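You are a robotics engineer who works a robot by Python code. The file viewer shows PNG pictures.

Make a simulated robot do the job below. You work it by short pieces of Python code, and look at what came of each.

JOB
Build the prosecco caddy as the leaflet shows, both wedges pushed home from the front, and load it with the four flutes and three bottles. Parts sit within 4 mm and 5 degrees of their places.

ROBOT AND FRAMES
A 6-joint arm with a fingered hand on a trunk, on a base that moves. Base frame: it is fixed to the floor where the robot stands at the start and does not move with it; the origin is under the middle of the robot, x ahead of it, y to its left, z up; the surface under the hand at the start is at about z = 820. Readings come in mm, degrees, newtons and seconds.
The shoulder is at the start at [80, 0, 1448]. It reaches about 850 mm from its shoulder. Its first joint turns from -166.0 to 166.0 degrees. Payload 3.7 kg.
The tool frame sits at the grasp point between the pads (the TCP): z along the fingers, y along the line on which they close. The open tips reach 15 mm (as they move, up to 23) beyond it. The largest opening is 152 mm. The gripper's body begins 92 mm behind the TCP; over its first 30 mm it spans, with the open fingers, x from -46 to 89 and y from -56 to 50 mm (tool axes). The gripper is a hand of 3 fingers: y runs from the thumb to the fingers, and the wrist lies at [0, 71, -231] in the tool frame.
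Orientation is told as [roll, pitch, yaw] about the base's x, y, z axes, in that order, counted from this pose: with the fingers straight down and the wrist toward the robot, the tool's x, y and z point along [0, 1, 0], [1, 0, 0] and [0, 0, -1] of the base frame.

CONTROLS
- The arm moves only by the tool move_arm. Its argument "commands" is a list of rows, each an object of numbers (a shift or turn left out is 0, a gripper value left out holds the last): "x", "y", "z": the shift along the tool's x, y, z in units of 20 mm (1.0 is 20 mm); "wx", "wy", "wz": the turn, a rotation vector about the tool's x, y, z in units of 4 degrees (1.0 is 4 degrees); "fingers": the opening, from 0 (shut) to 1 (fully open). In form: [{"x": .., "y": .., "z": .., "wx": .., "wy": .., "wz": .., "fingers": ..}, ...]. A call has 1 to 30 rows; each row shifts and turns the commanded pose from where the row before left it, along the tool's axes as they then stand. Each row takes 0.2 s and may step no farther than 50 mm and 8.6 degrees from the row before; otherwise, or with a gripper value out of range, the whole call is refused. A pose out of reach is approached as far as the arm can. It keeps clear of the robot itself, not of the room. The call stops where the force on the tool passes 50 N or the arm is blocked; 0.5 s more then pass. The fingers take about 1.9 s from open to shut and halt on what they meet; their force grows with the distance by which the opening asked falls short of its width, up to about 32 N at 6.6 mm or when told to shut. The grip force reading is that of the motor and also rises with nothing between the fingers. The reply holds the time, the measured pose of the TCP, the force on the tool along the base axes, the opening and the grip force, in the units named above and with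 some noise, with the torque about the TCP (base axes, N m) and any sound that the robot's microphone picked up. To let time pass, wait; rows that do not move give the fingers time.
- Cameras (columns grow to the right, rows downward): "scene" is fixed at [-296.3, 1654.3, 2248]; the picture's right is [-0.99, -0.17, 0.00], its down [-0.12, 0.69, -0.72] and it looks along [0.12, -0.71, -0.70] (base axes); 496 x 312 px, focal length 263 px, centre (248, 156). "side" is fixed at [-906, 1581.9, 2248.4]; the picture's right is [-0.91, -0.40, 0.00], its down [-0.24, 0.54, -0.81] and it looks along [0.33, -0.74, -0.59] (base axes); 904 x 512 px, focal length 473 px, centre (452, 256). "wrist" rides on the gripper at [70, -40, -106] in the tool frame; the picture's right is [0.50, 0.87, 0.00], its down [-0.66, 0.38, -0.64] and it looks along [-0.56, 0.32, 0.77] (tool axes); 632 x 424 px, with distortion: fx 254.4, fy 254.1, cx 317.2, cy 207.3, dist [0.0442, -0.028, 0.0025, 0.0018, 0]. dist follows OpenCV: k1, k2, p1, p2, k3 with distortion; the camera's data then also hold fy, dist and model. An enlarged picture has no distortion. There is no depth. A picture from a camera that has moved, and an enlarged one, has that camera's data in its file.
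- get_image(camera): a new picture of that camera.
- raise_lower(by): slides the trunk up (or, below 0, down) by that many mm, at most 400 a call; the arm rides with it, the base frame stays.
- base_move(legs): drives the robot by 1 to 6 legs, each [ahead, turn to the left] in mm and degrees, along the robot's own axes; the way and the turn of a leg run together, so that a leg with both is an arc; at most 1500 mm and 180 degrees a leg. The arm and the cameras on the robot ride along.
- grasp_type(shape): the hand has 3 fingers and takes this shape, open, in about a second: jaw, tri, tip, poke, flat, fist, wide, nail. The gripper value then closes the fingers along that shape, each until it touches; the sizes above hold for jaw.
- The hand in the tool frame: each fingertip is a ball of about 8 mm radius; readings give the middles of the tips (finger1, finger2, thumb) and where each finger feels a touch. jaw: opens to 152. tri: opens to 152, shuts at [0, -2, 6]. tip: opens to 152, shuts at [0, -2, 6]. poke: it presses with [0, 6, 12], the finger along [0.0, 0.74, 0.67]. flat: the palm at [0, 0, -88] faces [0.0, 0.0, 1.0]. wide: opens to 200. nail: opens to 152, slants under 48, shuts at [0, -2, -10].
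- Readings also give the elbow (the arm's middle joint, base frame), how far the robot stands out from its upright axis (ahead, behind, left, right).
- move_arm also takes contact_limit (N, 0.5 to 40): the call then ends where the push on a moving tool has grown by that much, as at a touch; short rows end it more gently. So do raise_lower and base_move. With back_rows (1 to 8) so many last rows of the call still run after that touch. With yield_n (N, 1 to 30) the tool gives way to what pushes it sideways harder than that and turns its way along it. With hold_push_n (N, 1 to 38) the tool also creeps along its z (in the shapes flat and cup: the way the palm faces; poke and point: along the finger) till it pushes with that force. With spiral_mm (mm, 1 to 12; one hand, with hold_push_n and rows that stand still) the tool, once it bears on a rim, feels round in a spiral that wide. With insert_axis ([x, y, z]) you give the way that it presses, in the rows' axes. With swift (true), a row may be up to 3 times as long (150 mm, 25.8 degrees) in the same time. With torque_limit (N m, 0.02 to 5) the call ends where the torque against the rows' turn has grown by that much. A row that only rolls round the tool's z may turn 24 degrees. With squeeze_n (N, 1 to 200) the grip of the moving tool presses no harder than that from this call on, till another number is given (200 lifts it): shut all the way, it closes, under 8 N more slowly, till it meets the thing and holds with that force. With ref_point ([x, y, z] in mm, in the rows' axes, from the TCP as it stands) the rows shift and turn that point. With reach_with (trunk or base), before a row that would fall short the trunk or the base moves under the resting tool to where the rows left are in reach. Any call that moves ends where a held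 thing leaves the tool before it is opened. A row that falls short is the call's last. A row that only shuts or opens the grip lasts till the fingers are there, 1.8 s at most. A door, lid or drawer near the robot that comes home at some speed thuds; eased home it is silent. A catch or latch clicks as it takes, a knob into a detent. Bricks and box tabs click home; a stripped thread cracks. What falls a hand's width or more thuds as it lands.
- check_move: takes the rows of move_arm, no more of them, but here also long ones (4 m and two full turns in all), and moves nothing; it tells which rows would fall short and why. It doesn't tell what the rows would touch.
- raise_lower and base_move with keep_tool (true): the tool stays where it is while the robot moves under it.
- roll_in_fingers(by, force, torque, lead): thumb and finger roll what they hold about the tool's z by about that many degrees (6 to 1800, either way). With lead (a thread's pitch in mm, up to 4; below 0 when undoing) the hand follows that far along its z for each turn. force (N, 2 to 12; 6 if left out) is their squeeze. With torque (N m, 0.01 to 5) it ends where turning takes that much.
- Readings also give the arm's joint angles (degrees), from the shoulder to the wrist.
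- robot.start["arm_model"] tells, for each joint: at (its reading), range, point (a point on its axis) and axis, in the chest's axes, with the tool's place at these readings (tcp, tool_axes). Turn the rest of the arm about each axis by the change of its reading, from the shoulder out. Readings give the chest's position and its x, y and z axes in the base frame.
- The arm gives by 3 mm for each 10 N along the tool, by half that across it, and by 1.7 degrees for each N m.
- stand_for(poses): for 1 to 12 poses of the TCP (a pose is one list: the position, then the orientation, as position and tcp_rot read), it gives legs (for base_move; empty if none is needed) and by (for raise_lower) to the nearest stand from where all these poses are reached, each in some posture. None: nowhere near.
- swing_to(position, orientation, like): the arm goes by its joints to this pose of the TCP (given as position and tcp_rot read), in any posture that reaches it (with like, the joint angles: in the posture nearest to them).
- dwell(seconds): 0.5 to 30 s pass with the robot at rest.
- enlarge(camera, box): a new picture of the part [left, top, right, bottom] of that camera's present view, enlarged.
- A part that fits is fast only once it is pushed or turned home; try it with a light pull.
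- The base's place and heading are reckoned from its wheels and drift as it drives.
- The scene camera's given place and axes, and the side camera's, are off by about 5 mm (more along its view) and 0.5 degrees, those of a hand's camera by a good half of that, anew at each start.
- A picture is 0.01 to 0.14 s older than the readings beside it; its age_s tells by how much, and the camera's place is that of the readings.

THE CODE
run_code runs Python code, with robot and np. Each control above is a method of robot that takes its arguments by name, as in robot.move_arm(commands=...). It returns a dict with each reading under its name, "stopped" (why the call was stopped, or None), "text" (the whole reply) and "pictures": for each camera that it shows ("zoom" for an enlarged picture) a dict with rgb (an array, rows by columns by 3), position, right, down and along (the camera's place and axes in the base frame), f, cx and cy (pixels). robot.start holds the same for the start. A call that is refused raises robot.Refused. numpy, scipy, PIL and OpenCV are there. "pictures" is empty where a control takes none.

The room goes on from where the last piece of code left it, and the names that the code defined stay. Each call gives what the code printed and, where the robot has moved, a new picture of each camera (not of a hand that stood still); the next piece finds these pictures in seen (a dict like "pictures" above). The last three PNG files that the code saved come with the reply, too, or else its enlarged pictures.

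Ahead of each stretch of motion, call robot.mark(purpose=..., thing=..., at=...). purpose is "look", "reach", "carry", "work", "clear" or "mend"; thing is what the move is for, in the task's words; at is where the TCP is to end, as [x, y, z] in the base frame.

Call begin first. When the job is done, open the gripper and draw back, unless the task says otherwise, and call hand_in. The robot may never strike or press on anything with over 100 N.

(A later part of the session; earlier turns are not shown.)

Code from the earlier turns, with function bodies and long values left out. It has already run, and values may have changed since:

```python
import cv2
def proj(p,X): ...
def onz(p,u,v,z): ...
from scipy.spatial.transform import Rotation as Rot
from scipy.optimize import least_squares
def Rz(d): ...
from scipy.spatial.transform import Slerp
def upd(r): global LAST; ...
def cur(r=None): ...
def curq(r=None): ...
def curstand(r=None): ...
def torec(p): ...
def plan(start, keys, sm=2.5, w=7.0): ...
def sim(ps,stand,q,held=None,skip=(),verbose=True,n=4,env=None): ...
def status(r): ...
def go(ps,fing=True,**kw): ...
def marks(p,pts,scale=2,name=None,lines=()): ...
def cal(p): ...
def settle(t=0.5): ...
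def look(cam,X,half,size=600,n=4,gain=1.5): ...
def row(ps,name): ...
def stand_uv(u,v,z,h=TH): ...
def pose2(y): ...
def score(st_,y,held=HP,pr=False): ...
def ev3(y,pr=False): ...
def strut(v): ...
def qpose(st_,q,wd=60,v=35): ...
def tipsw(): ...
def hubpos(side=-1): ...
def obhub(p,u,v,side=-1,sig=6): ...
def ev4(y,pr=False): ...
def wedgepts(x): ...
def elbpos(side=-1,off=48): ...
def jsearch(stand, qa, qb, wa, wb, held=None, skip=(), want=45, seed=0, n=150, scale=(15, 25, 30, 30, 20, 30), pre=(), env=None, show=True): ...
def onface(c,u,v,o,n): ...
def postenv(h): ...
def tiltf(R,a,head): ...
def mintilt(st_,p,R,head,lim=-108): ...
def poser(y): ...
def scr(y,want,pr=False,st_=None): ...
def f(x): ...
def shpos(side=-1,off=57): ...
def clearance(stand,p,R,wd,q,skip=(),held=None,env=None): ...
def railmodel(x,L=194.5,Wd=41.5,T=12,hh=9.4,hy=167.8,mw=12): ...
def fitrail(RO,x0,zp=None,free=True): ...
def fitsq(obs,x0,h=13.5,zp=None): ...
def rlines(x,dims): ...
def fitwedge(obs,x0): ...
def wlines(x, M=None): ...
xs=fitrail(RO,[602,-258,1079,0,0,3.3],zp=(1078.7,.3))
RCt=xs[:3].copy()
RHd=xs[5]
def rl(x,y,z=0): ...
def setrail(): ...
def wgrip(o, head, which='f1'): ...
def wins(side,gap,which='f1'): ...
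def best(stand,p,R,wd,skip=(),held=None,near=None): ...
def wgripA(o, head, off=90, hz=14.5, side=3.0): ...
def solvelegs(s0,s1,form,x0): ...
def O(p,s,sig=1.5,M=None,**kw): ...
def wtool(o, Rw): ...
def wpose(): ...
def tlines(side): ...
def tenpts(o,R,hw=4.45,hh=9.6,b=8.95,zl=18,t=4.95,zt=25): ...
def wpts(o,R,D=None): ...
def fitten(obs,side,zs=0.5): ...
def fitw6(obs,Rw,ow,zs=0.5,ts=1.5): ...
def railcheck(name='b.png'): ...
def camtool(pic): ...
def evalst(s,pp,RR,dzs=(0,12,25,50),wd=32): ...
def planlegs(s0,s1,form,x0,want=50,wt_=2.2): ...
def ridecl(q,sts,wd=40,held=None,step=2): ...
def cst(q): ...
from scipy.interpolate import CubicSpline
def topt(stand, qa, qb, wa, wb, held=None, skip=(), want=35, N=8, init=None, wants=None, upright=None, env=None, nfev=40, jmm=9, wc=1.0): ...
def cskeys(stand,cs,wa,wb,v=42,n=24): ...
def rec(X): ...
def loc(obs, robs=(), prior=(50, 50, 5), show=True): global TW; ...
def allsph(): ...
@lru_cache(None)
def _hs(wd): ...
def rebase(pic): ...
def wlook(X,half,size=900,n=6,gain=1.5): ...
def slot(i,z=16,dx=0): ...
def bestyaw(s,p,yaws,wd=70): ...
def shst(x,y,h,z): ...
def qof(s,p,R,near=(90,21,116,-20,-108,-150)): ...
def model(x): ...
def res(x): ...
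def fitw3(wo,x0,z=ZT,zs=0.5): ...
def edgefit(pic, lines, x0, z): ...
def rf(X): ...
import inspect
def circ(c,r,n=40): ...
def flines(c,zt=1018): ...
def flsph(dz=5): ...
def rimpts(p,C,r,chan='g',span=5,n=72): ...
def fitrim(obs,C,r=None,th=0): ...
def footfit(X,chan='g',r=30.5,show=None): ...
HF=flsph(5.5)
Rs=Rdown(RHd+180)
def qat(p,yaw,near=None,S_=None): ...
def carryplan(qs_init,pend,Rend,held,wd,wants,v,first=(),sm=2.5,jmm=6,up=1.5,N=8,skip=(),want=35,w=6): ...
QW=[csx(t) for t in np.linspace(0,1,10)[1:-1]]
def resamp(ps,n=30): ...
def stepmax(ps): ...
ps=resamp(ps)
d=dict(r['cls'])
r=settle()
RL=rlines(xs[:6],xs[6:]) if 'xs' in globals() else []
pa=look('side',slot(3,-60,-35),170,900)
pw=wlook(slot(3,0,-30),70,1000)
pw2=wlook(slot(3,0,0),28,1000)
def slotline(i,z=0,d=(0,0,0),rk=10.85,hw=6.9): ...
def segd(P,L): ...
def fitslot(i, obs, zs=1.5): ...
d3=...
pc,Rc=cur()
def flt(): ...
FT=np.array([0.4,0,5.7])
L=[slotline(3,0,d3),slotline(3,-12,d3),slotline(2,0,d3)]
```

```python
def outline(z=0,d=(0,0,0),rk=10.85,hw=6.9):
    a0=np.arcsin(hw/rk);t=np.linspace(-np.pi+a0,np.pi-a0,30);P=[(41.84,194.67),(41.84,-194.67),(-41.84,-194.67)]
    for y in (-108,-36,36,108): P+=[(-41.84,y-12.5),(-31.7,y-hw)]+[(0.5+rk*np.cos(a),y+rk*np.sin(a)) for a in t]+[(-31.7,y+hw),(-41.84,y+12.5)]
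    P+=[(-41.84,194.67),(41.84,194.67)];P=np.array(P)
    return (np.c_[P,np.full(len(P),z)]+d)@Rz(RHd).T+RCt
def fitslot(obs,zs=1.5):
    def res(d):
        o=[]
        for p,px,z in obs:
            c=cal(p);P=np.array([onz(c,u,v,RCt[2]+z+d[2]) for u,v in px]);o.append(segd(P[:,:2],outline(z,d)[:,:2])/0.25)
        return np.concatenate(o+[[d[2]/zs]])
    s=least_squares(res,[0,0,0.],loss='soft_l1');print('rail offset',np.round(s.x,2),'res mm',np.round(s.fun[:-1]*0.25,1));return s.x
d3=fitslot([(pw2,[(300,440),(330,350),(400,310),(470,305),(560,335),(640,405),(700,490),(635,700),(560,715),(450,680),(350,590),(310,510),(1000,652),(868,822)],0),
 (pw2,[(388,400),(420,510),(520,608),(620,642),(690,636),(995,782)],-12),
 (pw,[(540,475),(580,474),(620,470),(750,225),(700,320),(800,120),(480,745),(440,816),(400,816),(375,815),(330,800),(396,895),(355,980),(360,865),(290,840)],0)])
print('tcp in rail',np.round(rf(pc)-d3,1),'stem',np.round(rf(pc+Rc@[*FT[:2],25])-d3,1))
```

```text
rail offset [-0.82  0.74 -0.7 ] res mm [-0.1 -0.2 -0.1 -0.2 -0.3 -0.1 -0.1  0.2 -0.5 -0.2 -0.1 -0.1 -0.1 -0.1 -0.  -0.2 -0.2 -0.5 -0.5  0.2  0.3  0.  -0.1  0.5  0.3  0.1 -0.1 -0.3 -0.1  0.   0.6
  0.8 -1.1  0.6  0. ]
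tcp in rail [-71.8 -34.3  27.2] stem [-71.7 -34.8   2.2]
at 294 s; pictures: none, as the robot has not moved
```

```python
d3=np.array([-1.0,0.2,0.3])
def stgt(i,dx,z,d,R=None):
    R=Rs if R is None else R
    return slot(i,z,dx)+Rz(RHd)@d-R@[FT[0],FT[1],0]
p0,R0_=cur()
ps=plan((p0,R0_,57),[(stgt(3,-58,24.5,d3),Rs,57,10),(stgt(3,-37,23.5,d3),Rs,57,10)],sm=1.2)
rr=go(ps,fing=False);r=settle();print(r['mean force'])
pc,Rc=cur();print('stem',np.round(rf(pc+Rc@[*FT[:2],25])-d3,1))
pw=wlook(slot(3,0,-25),40,1000);pa=look('side',slot(3,-10,-25),45,1000)
L=[outline(0,d3),outline(-12,d3)]
row([marks(pw,{},1,None,L+flt()),marks(pa,{},1,None,[outline(0)]+flt())],'a.png')
```

```text
stop: None | p [ 566.7 -298.  1102.5] rot [  -0.1   -0.2 -176.8] w 58.2 g 7.9 F [0.1, -0.2, -1.4] T [-0.01, 0.02, -0.03] q [111.  55.  48.  35. -83. 119.] stand [ 161.9  123.2   51.4 1476.3]
  err [ 1.4 -2.1 -0.1] [ 0.1  0.2 -0.1]
stop: None | p [ 566.6 -298.3 1102.9] rot [  -0.1   -0.1 -176.8] w 58.2 g 7.3 F [-0.8, 1.5, -1.0] T [0.03, -0.01, 0.03] q [111.  55.  48.  35. -83. 119.] stand [ 161.8  123.1   51.4 1476.3]
[0.6, 0.03, -1.21]
stem [-35.4 -38.4  -1.2]
at 296 s; pictures: scene, wrist, side, a.png
```

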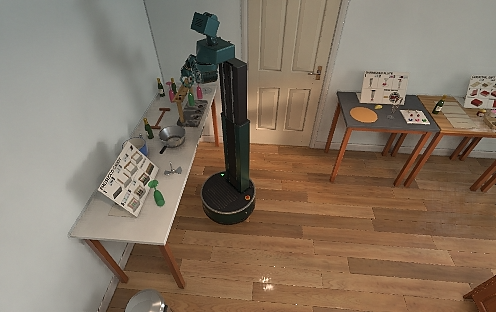

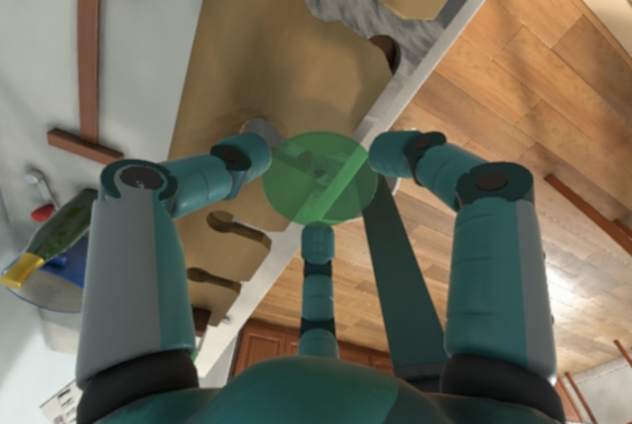

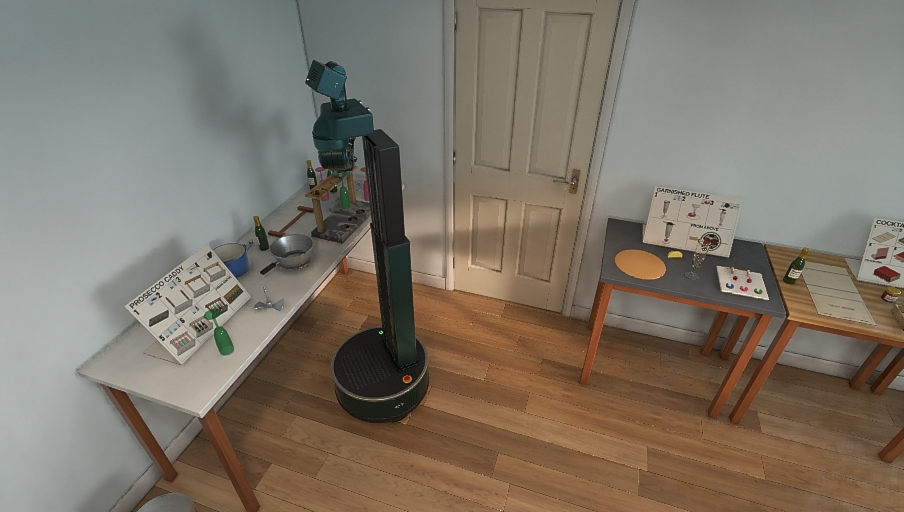

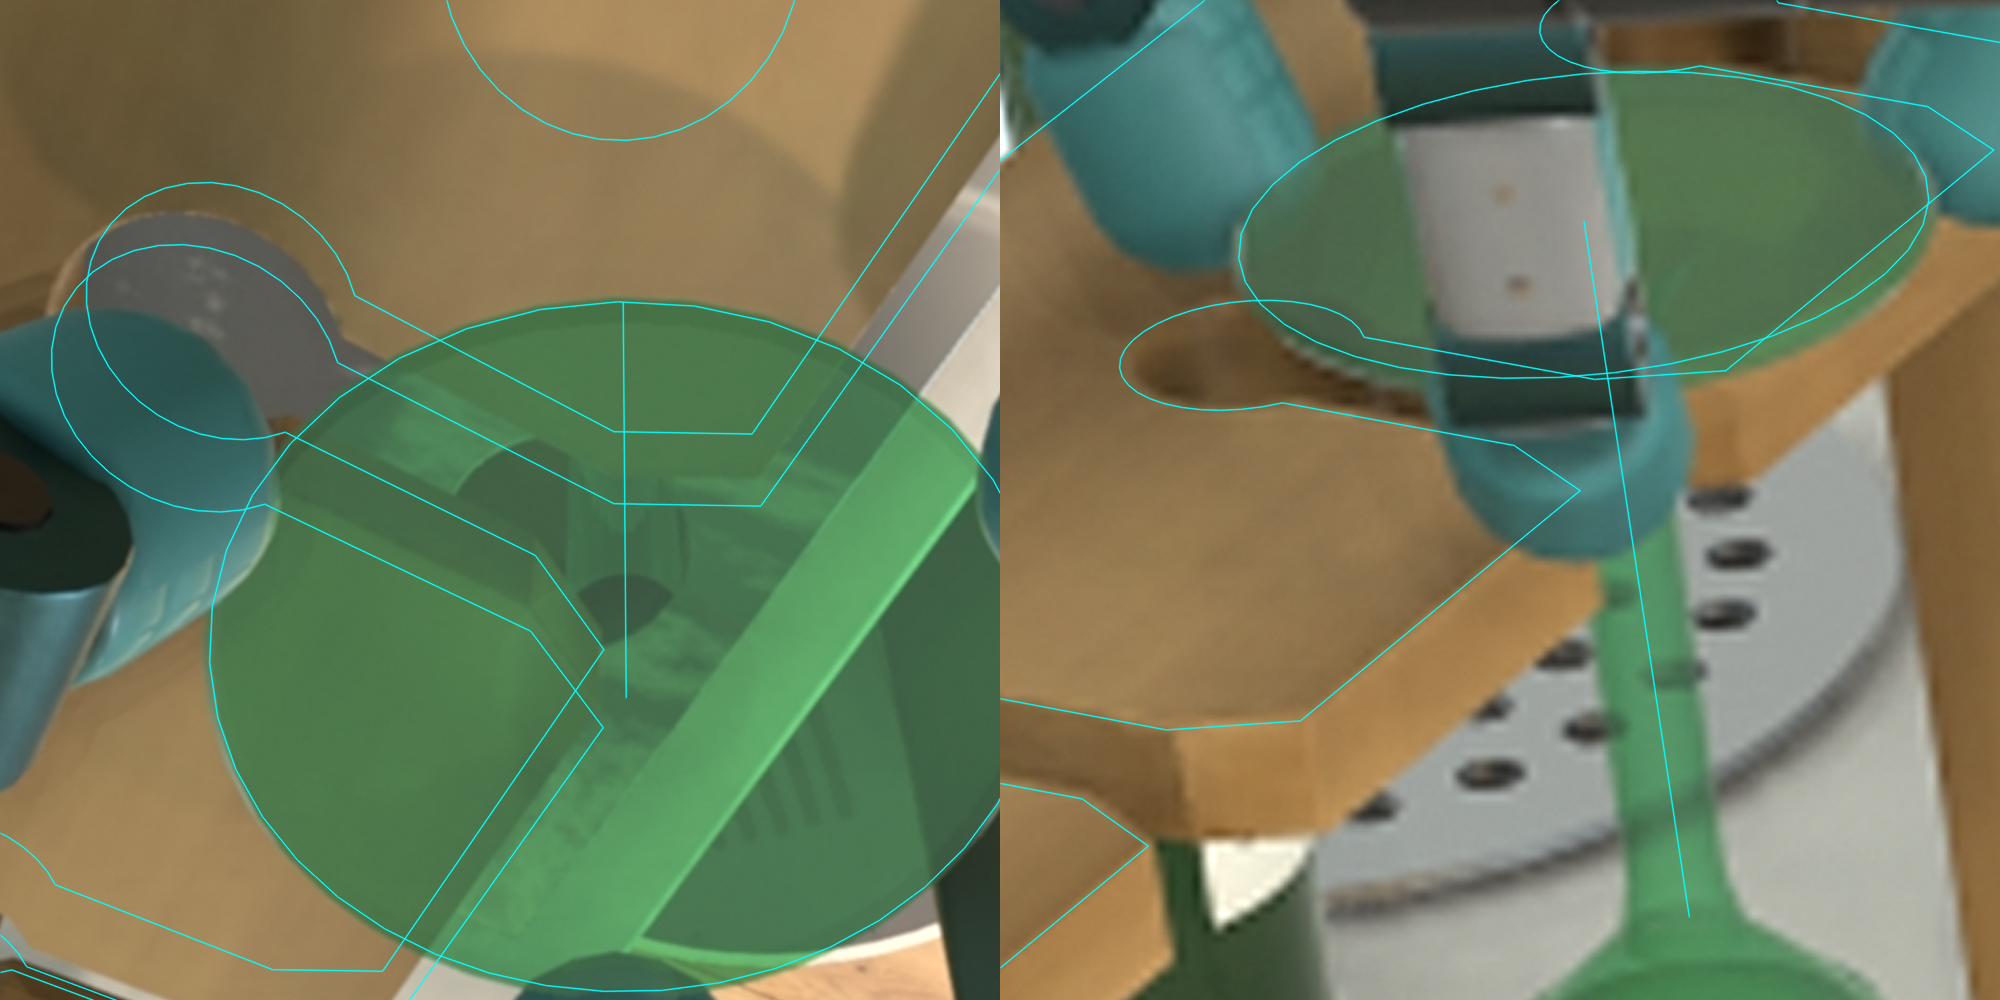

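```python
pw3=wlook(slot(2,0,-20),40,1000)
d3b=fitslot([(pw,[(48,310),(80,245),(130,217),(180,211),(260,240),(310,285),(340,338),(385,360),(500,420),(615,477),(700,479),(765,477),(870,320),(995,140),(420,955),(370,935),(275,935)],0)],zs=0.5)
print('stem',np.round(rf(pc+Rc@[*FT[:2],25])-d3b,1))
L=[outline(0,d3b),outline(-12,d3b)]
row([marks(pw,{},1,None,L+flt()),marks(pw3,{},1,None,L)],'a.png')
```

```text
rail offset [ 0.39 -1.48 -0.24] res mm [  0.3   0.   -0.   -0.1  -0.   -0.1   0.1  -0.    0.    0.1   0.1   0.5   0.1   0.   -0.2  -5.5 -13.4]
stem [-36.8 -36.7  -0.7]
at 296 s; pictures: a.png
```

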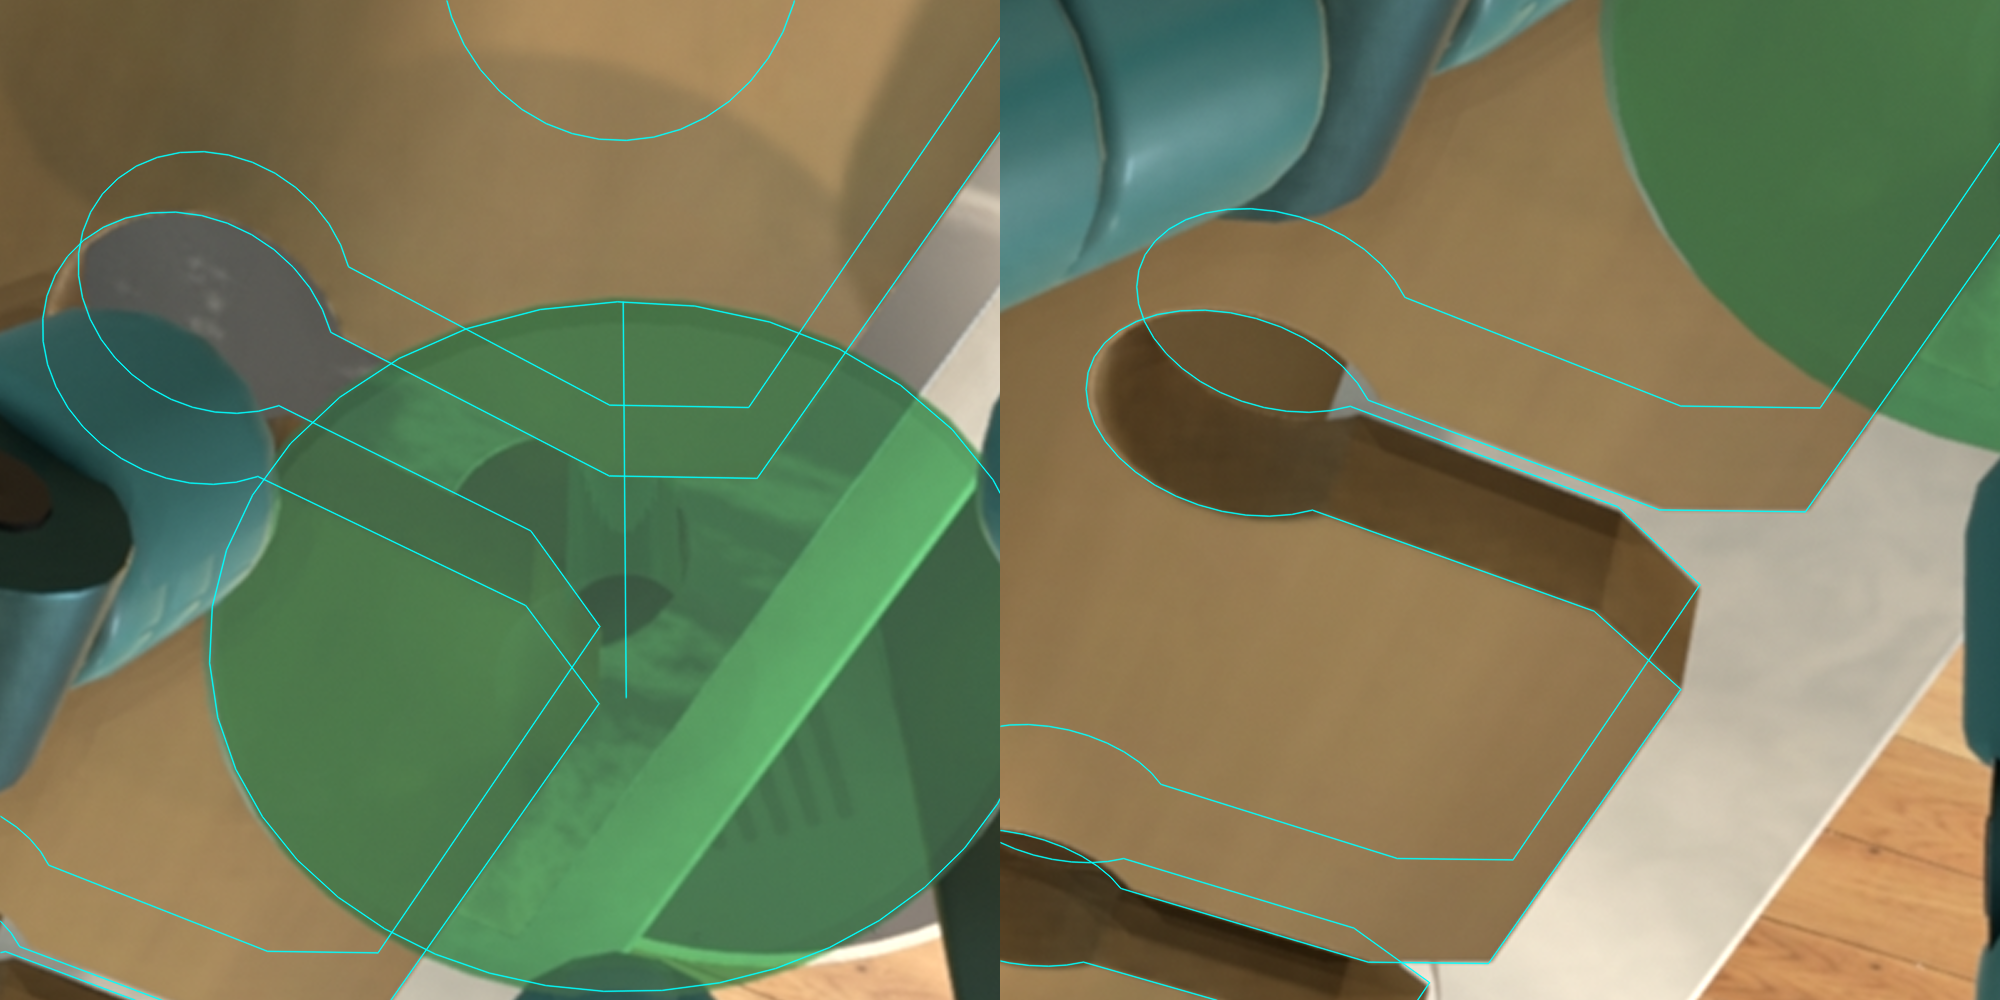

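```python
p0,R0_=cur()
ps=plan((p0,R0_,57),[(stgt(3,-30,24,d3b),Rs,57,6),(stgt(3,0.2,22.5,d3b),Rs,57,6)],sm=1.0)
rr=go(ps,fing=False,contact_limit=3);r=settle();print(r['mean force'])
pc,Rc=cur();print('stem',np.round(rf(pc+Rc@[*FT[:2],25])-d3b,1))
x,im=footfit(pc+Rc@FT)
pw=wlook(slot(3,0,-8),42,1000);pw3=wlook(slot(2,0,-20),40,1000)
L=[outline(0,d3b),outline(-12,d3b)]
row([marks(pw,{},1,None,L+flt()),marks(pw3,{},1,None,L)],'a.png')
```

```text
stop: None | p [ 604.8 -295.3 1100.4] rot [  -0.1   -0.2 -176.8] w 58.2 g 7.5 F [0.1, 1.0, -0.3] T [-0.01, -0.02, -0.03] q [108.  62.  31.  35. -74. 116.] stand [ 161.6  123.1   51.4 1476.3]
  err [ 1.   0.1 -0.6] [ 0.1  0.2 -0.1]
stop: None | p [ 605.  -295.4 1100.6] rot [  -0.1   -0.1 -176.8] w 58.2 g 7.5 F [0.7, -0.1, -1.0] T [-0.01, 0.0, 0.02] q [108.  62.  31.  35. -74. 116.] stand [ 161.7  123.1   51.4 1476.3]
[-0.06, 0.25, -1.19]
stem [  1.8 -36.   -3. ]
foot [ 605.  -295.6 1095. ] e 0.05 48 in tool [0.2 0.  5.6] minus tcp [-0.  -0.2 -5.6]
at 299 s; pictures: scene, wrist, side, a.png
```

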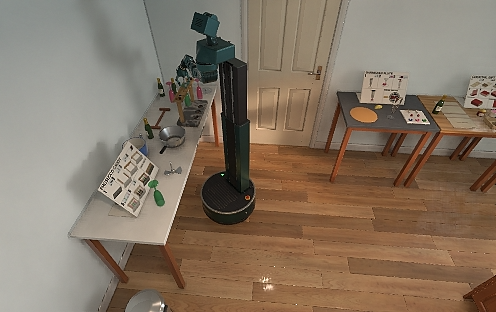

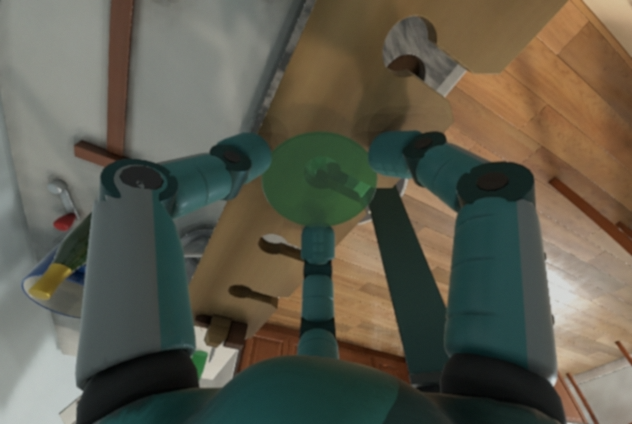

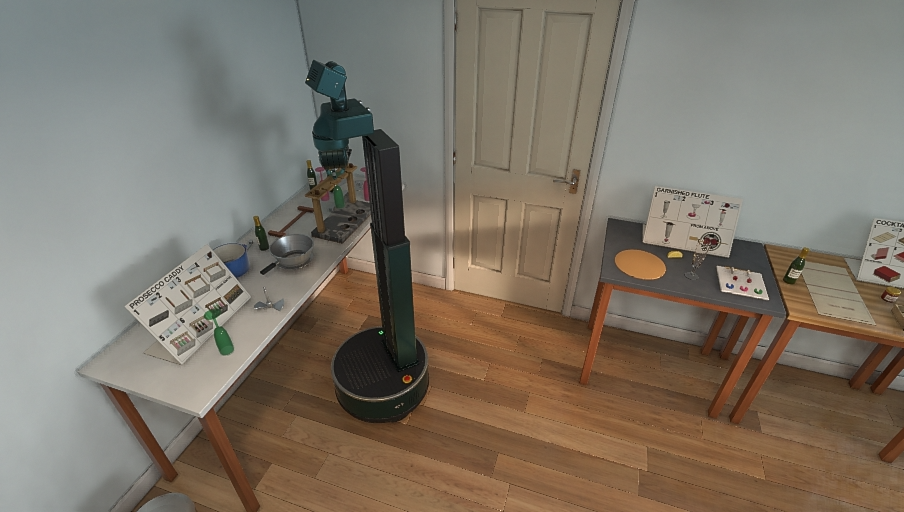

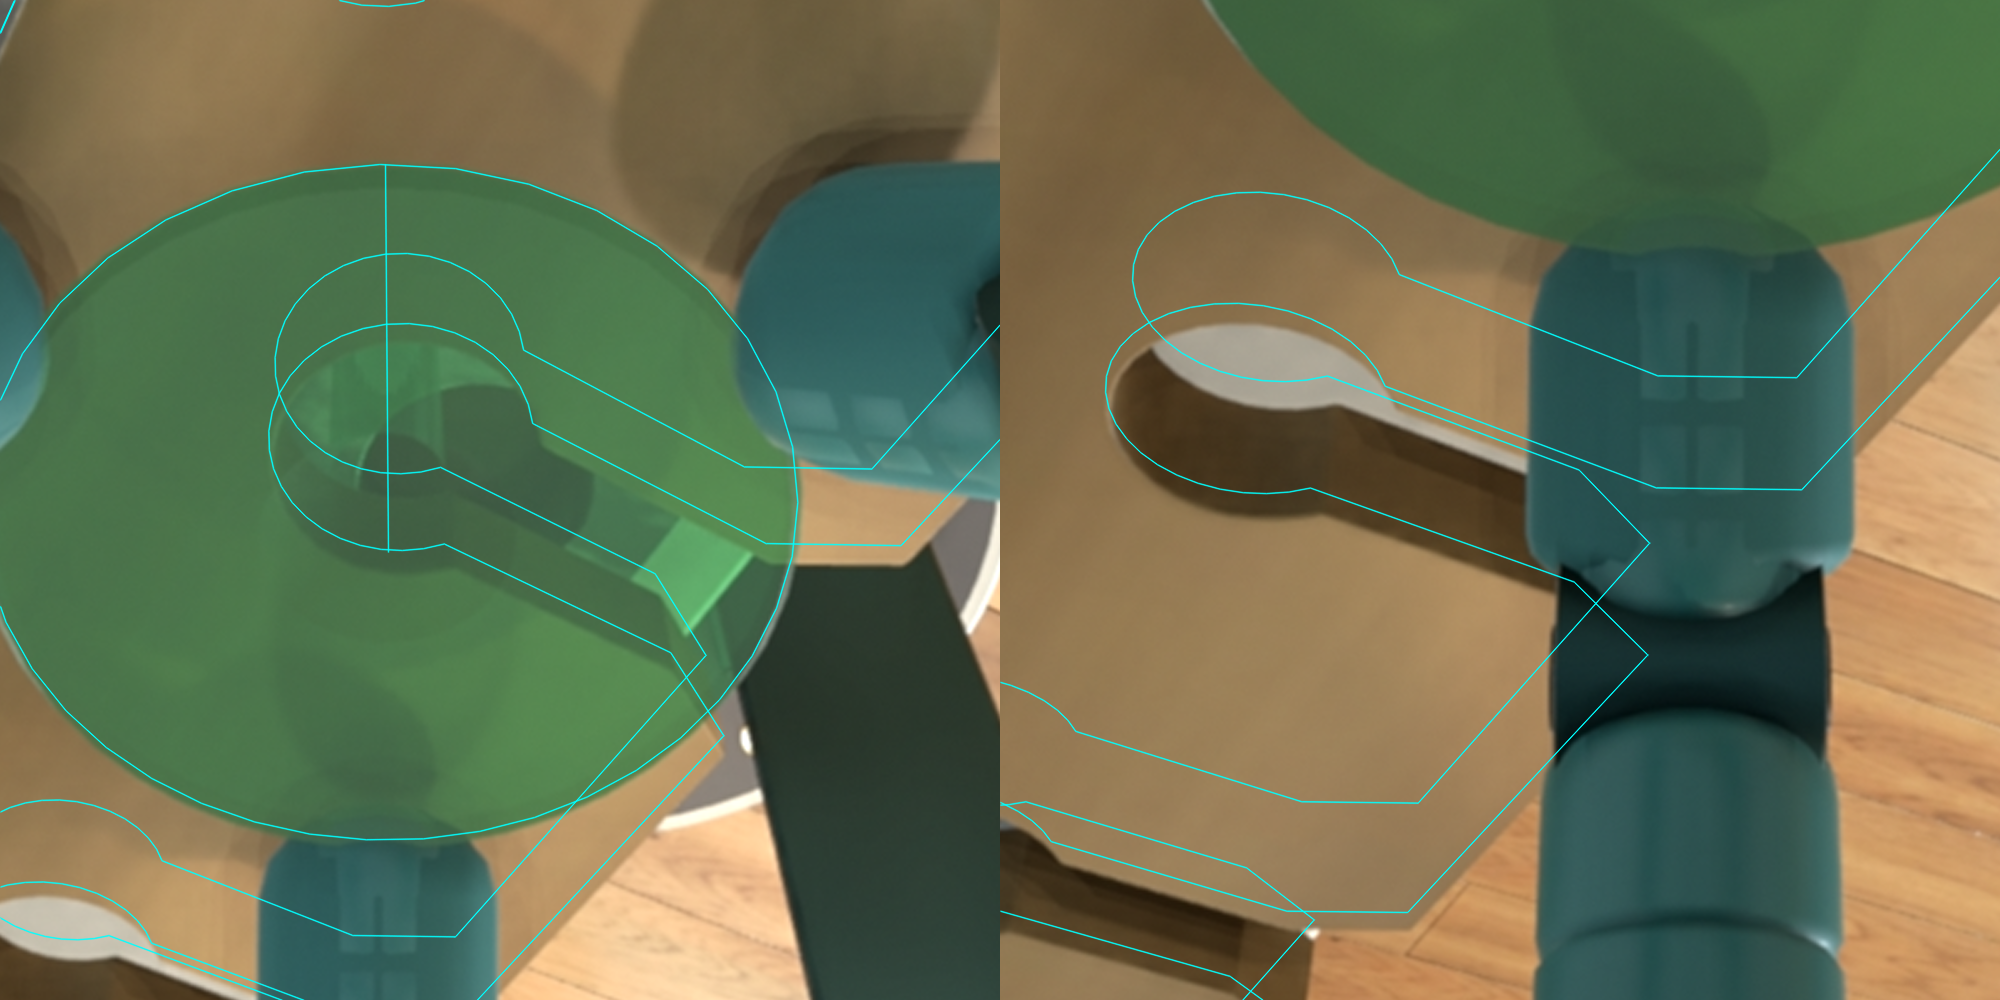

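```python
pw4=wlook(slot(4,0,-18),35,1000)
d3c=fitslot([(pw,[(276,455),(300,385),(400,342),(490,365),(530,410),(542,445),(680,520),(770,563),(850,565),(902,565),(965,500),(720,755),(660,820),(455,567),(400,572),(560,618)],0),
(pw3,[(110,410),(150,347),(240,323),(340,350),(397,410),(520,470),(325,515),(250,516),(150,475),(550,592),(410,930),(320,930),(530,810),(60,860),(870,440),(995,315)],0)],zs=1.5)
print('stem',np.round(rf(pc+Rc@[0.2,0,25])-d3c,1))
L=[outline(0,d3c),outline(-12,d3c)]
row([marks(pw,{},1,None,L+flt()),marks(pw4,{},1,None,L)],'a.png')
```

```text
rail offset [-0.51 -0.62  0.9 ] res mm [ 0.2 -0.3 -0.3 -0.3 -0.3 -0.1  0.3  0.   0.1  0.  -0.1 -0.5 -0.4 -0.1 -0.3 -0.2 -0.  -0.  -0.3 -0.3 -0.1  1.4 -0.3 -0.3  0.2  0.  -0.   0.2  0.4 -0.2 -0.2
  0.3]
stem [  2.7 -36.7  -4.1]
at 299 s; pictures: a.png
```

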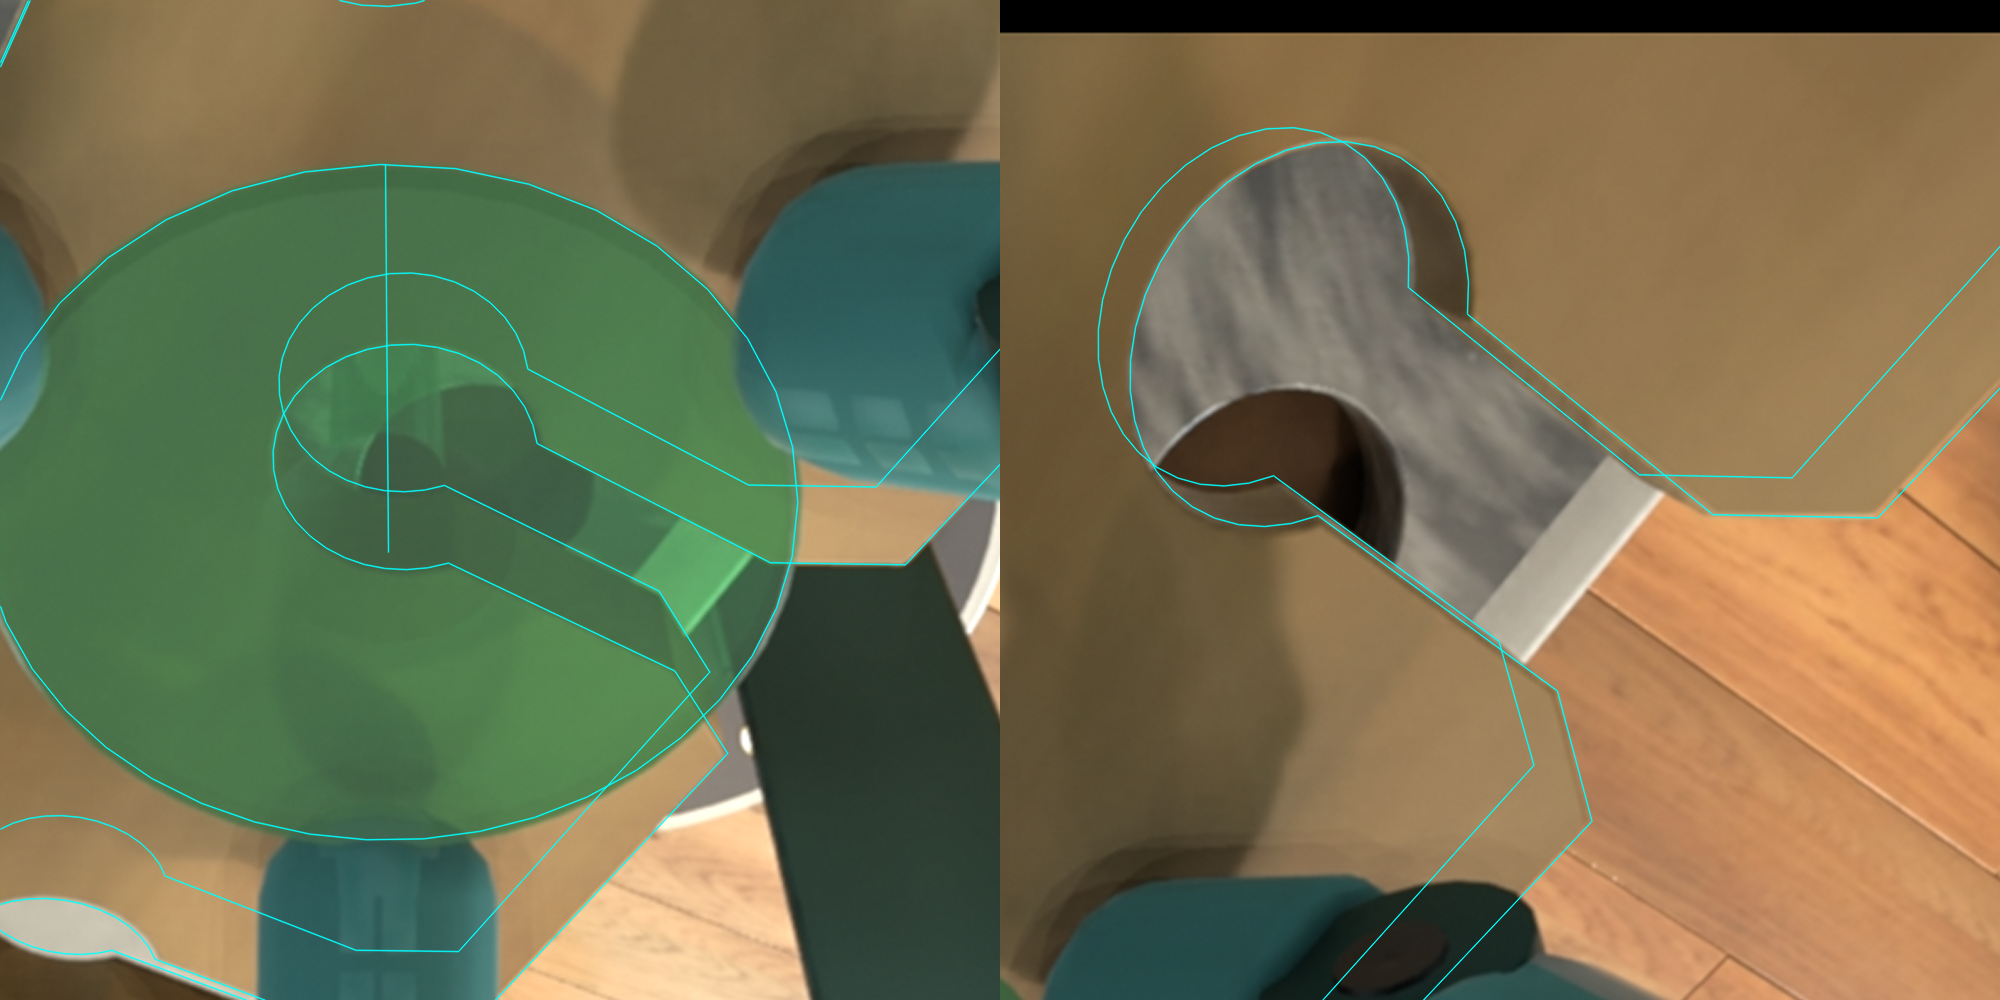

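```python
FT=np.array([0.2,0,5.6])
p0,R0_=cur()
ps=plan((p0,R0_,57),[(stgt(3,0.1,16.3,d3c),Rs,57,2.5)],sm=0.5)
rr=go(ps,fing=False,contact_limit=2.5);r=settle();print(r['mean force'])
pc,Rc=cur();print('stem',np.round(rf(pc+Rc@[*FT[:2],25])-d3c,1))
pw=wlook(slot(3,0,-8),42,1000);pa=look('side',slot(3,-10,-5),50,1000)
L=[outline(0,d3c),outline(-12,d3c)]
row([marks(pw,{},1,None,L+flt()),marks(pa,{},1,None,[outline(0)])],'a.png')
```

```text
stop: None | p [ 603.3 -294.8 1094.2] rot [   0.    -0.1 -176.4] w 58.9 g 7.3 F [1.0, 0.5, -0.3] T [0.01, 0.0, 0.01] q [108.  62.  30.  36. -73. 116.] stand [ 161.6  123.2   51.4 1476.3]
  err [ 0.5  0.  -1.8] [-0.   0.1  0.3]
stop: None | p [ 603.3 -294.7 1094.3] rot [   0.    -0.1 -176.4] w 58.9 g 7.2 F [-0.2, 0.8, -0.1] T [0.01, 0.01, 0.01] q [108.  62.  30.  36. -74. 116.] stand [ 161.6  123.2   51.4 1476.3]
[0.11, 0.04, -0.54]
stem [  1.  -35.9 -10.4]
at 301 s; pictures: scene, wrist, side, a.png
```

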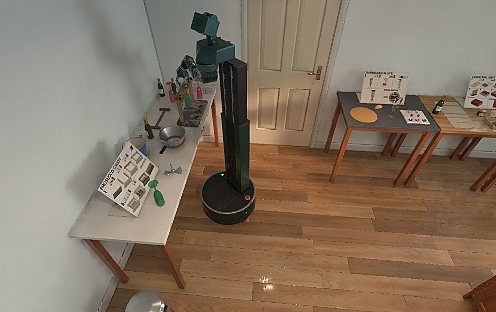

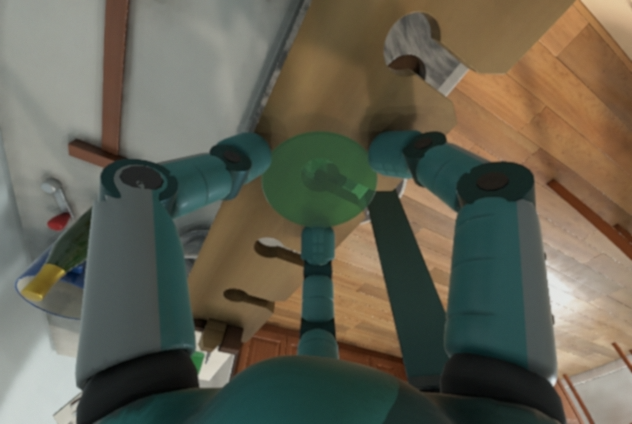

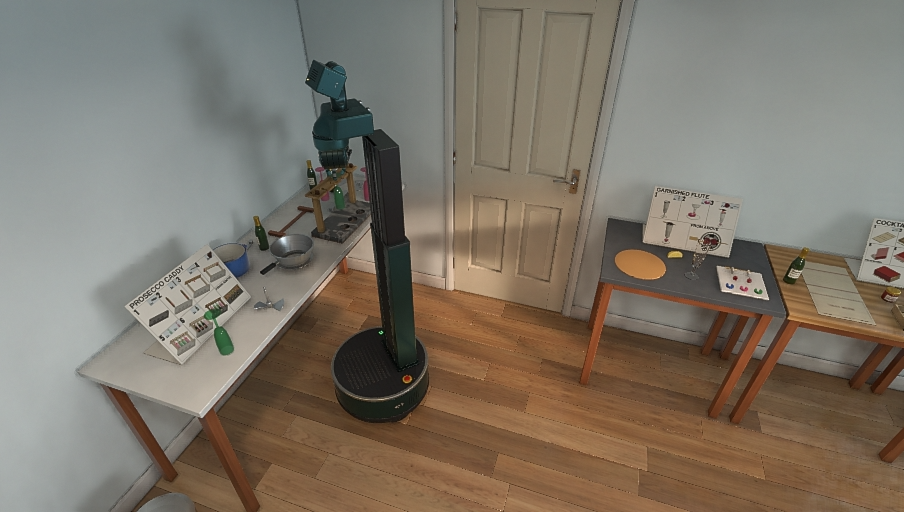

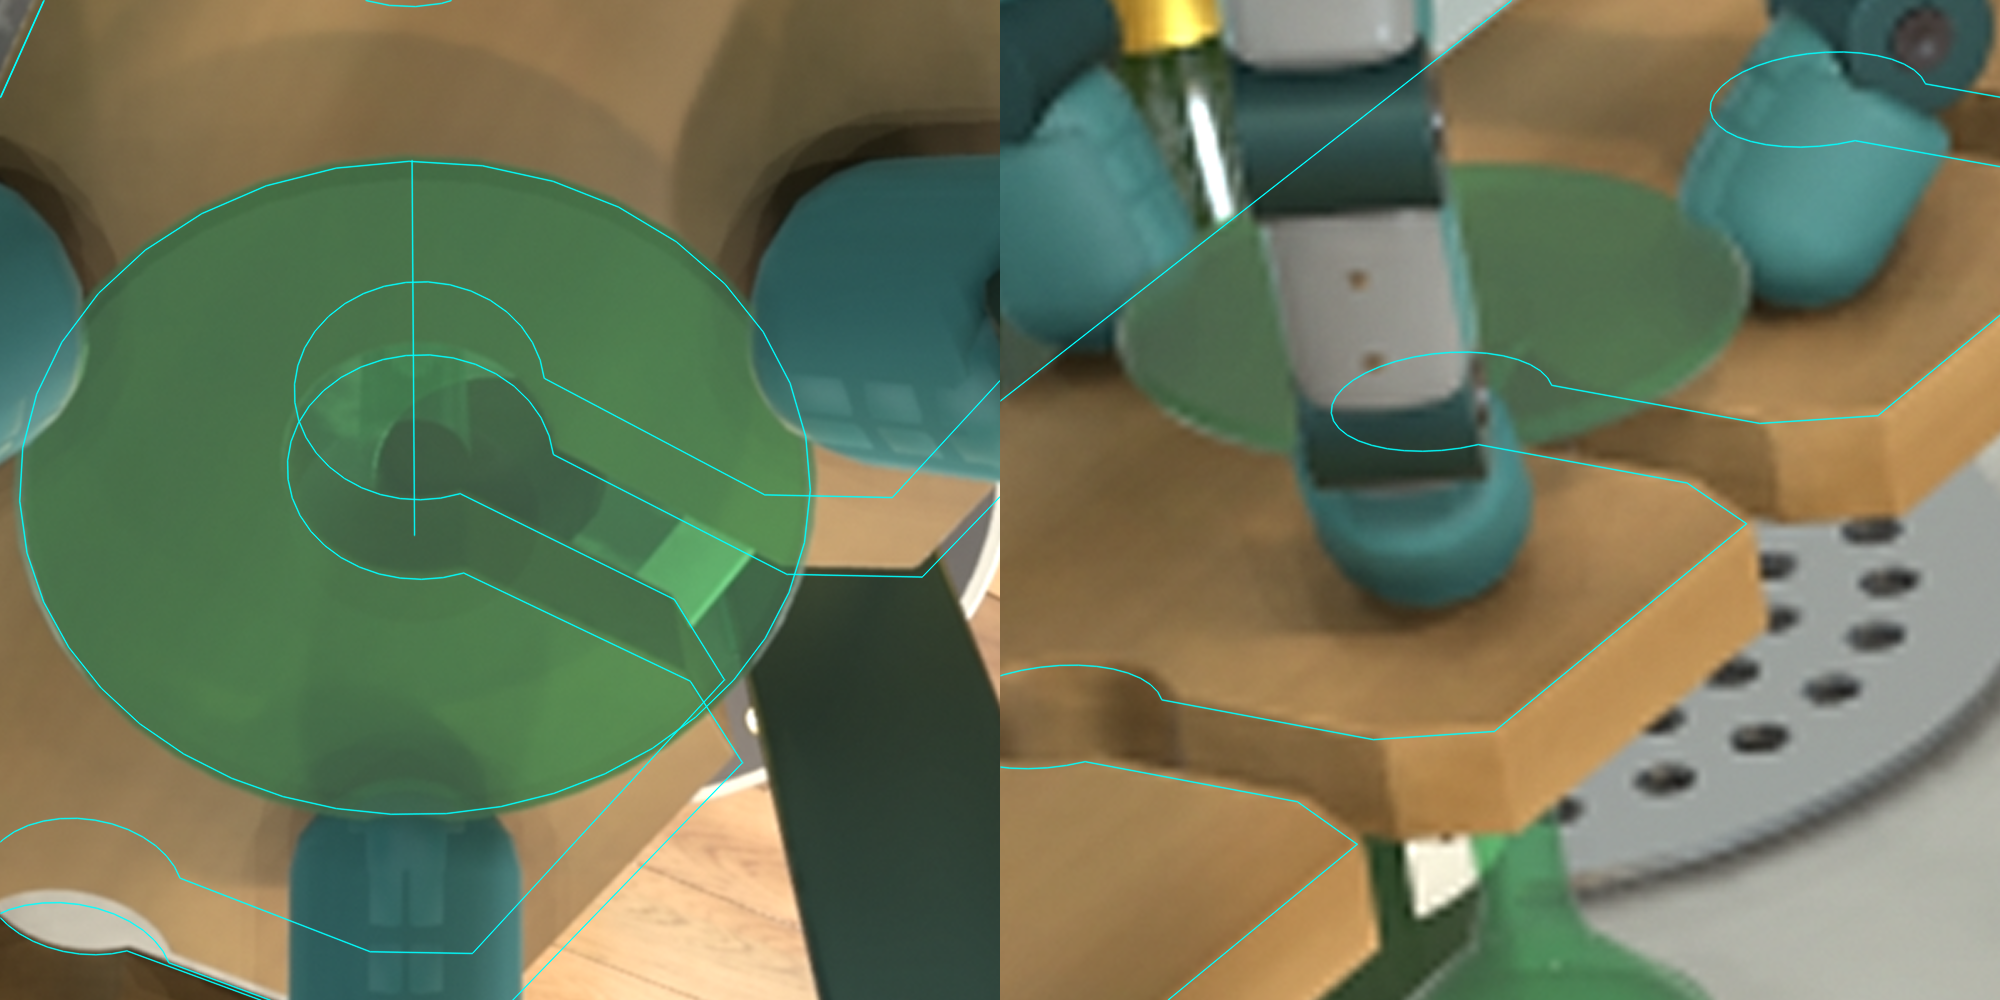

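```python
robot.mark(purpose='clear',thing='green flute',at=torec(slot(3,50)))
r=upd(robot.move_arm(commands=[{'fingers':64/152},{'fingers':69/152},{'z':-0.1,'fingers':72/152}]));status(r);print(r['text'][-400:])
r=settle();print(r['mean force'],r.get('touch'))
pc,Rc=cur();x,im=footfit(slot(3,3));print('foot in rail',np.round(rf(x)-d3c,1))
pa=look('side',slot(3,-90,0),130,700);pb=look('scene',slot(3,-90,0),130,600)
Lf=flines(slot(3,0),RCt[2]+3)
row([im,marks(pa,{},1,None,Lf),cv2.resize(marks(pb,{},1,None,Lf),(600,700))],'a.png')
```

```text
stop: None | p [ 603.1 -294.8 1096. ] rot [   0.     0.  -176.4] w 71.7 g 0.1 F [0.8, 0.6, -1.3] T [0.01, -0.03, -0.02] q [108.  62.  31.  35. -74. 116.] stand [ 161.6  123.3   51.4 1476.3]
0]]
joint angles: [107.9, 62.1, 0.0, 31.0, 35.4, -73.9, 115.8]
elbow: [405.1, -70.5, 1345.8]
joints allow a turn about the tool's z of: [40.0, 0.0]
trunk travel left (down, up): [-836.0, 4.0]
robot x, y, heading: [181.4, 134.2, 50.1]
stands out: [268.0, 268.0, 304.0, 712.0]
chest position: [182.9, 134.3, 1476.3]
chest axes: [[0.6399, 0.7685, 0.0], [-0.7685, 0.6399, 0.0002], [0.0001, -0.0002, 1.0]]
stop: None | p [ 603.3 -295.  1095.9] rot [   0.1    0.  -176.4] w 71.7 g 0.0 F [0.1, 0.4, 0.3] T [0.0, 0.04, 0.02] q [108.  62.  31.  36. -74. 116.] stand [ 161.5  123.3   51.4 1476.3]
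[0.15, -0.28, 0.31] None
foot [ 604.  -294.5 1081.3] e 0.08 72 in tool [-0.4 -0.7 14.6] minus tcp [  0.6   0.5 -14.6]
foot in rail [  1.7 -35.6   1.6]
at 304 s; pictures: scene, wrist, side, a.png
```

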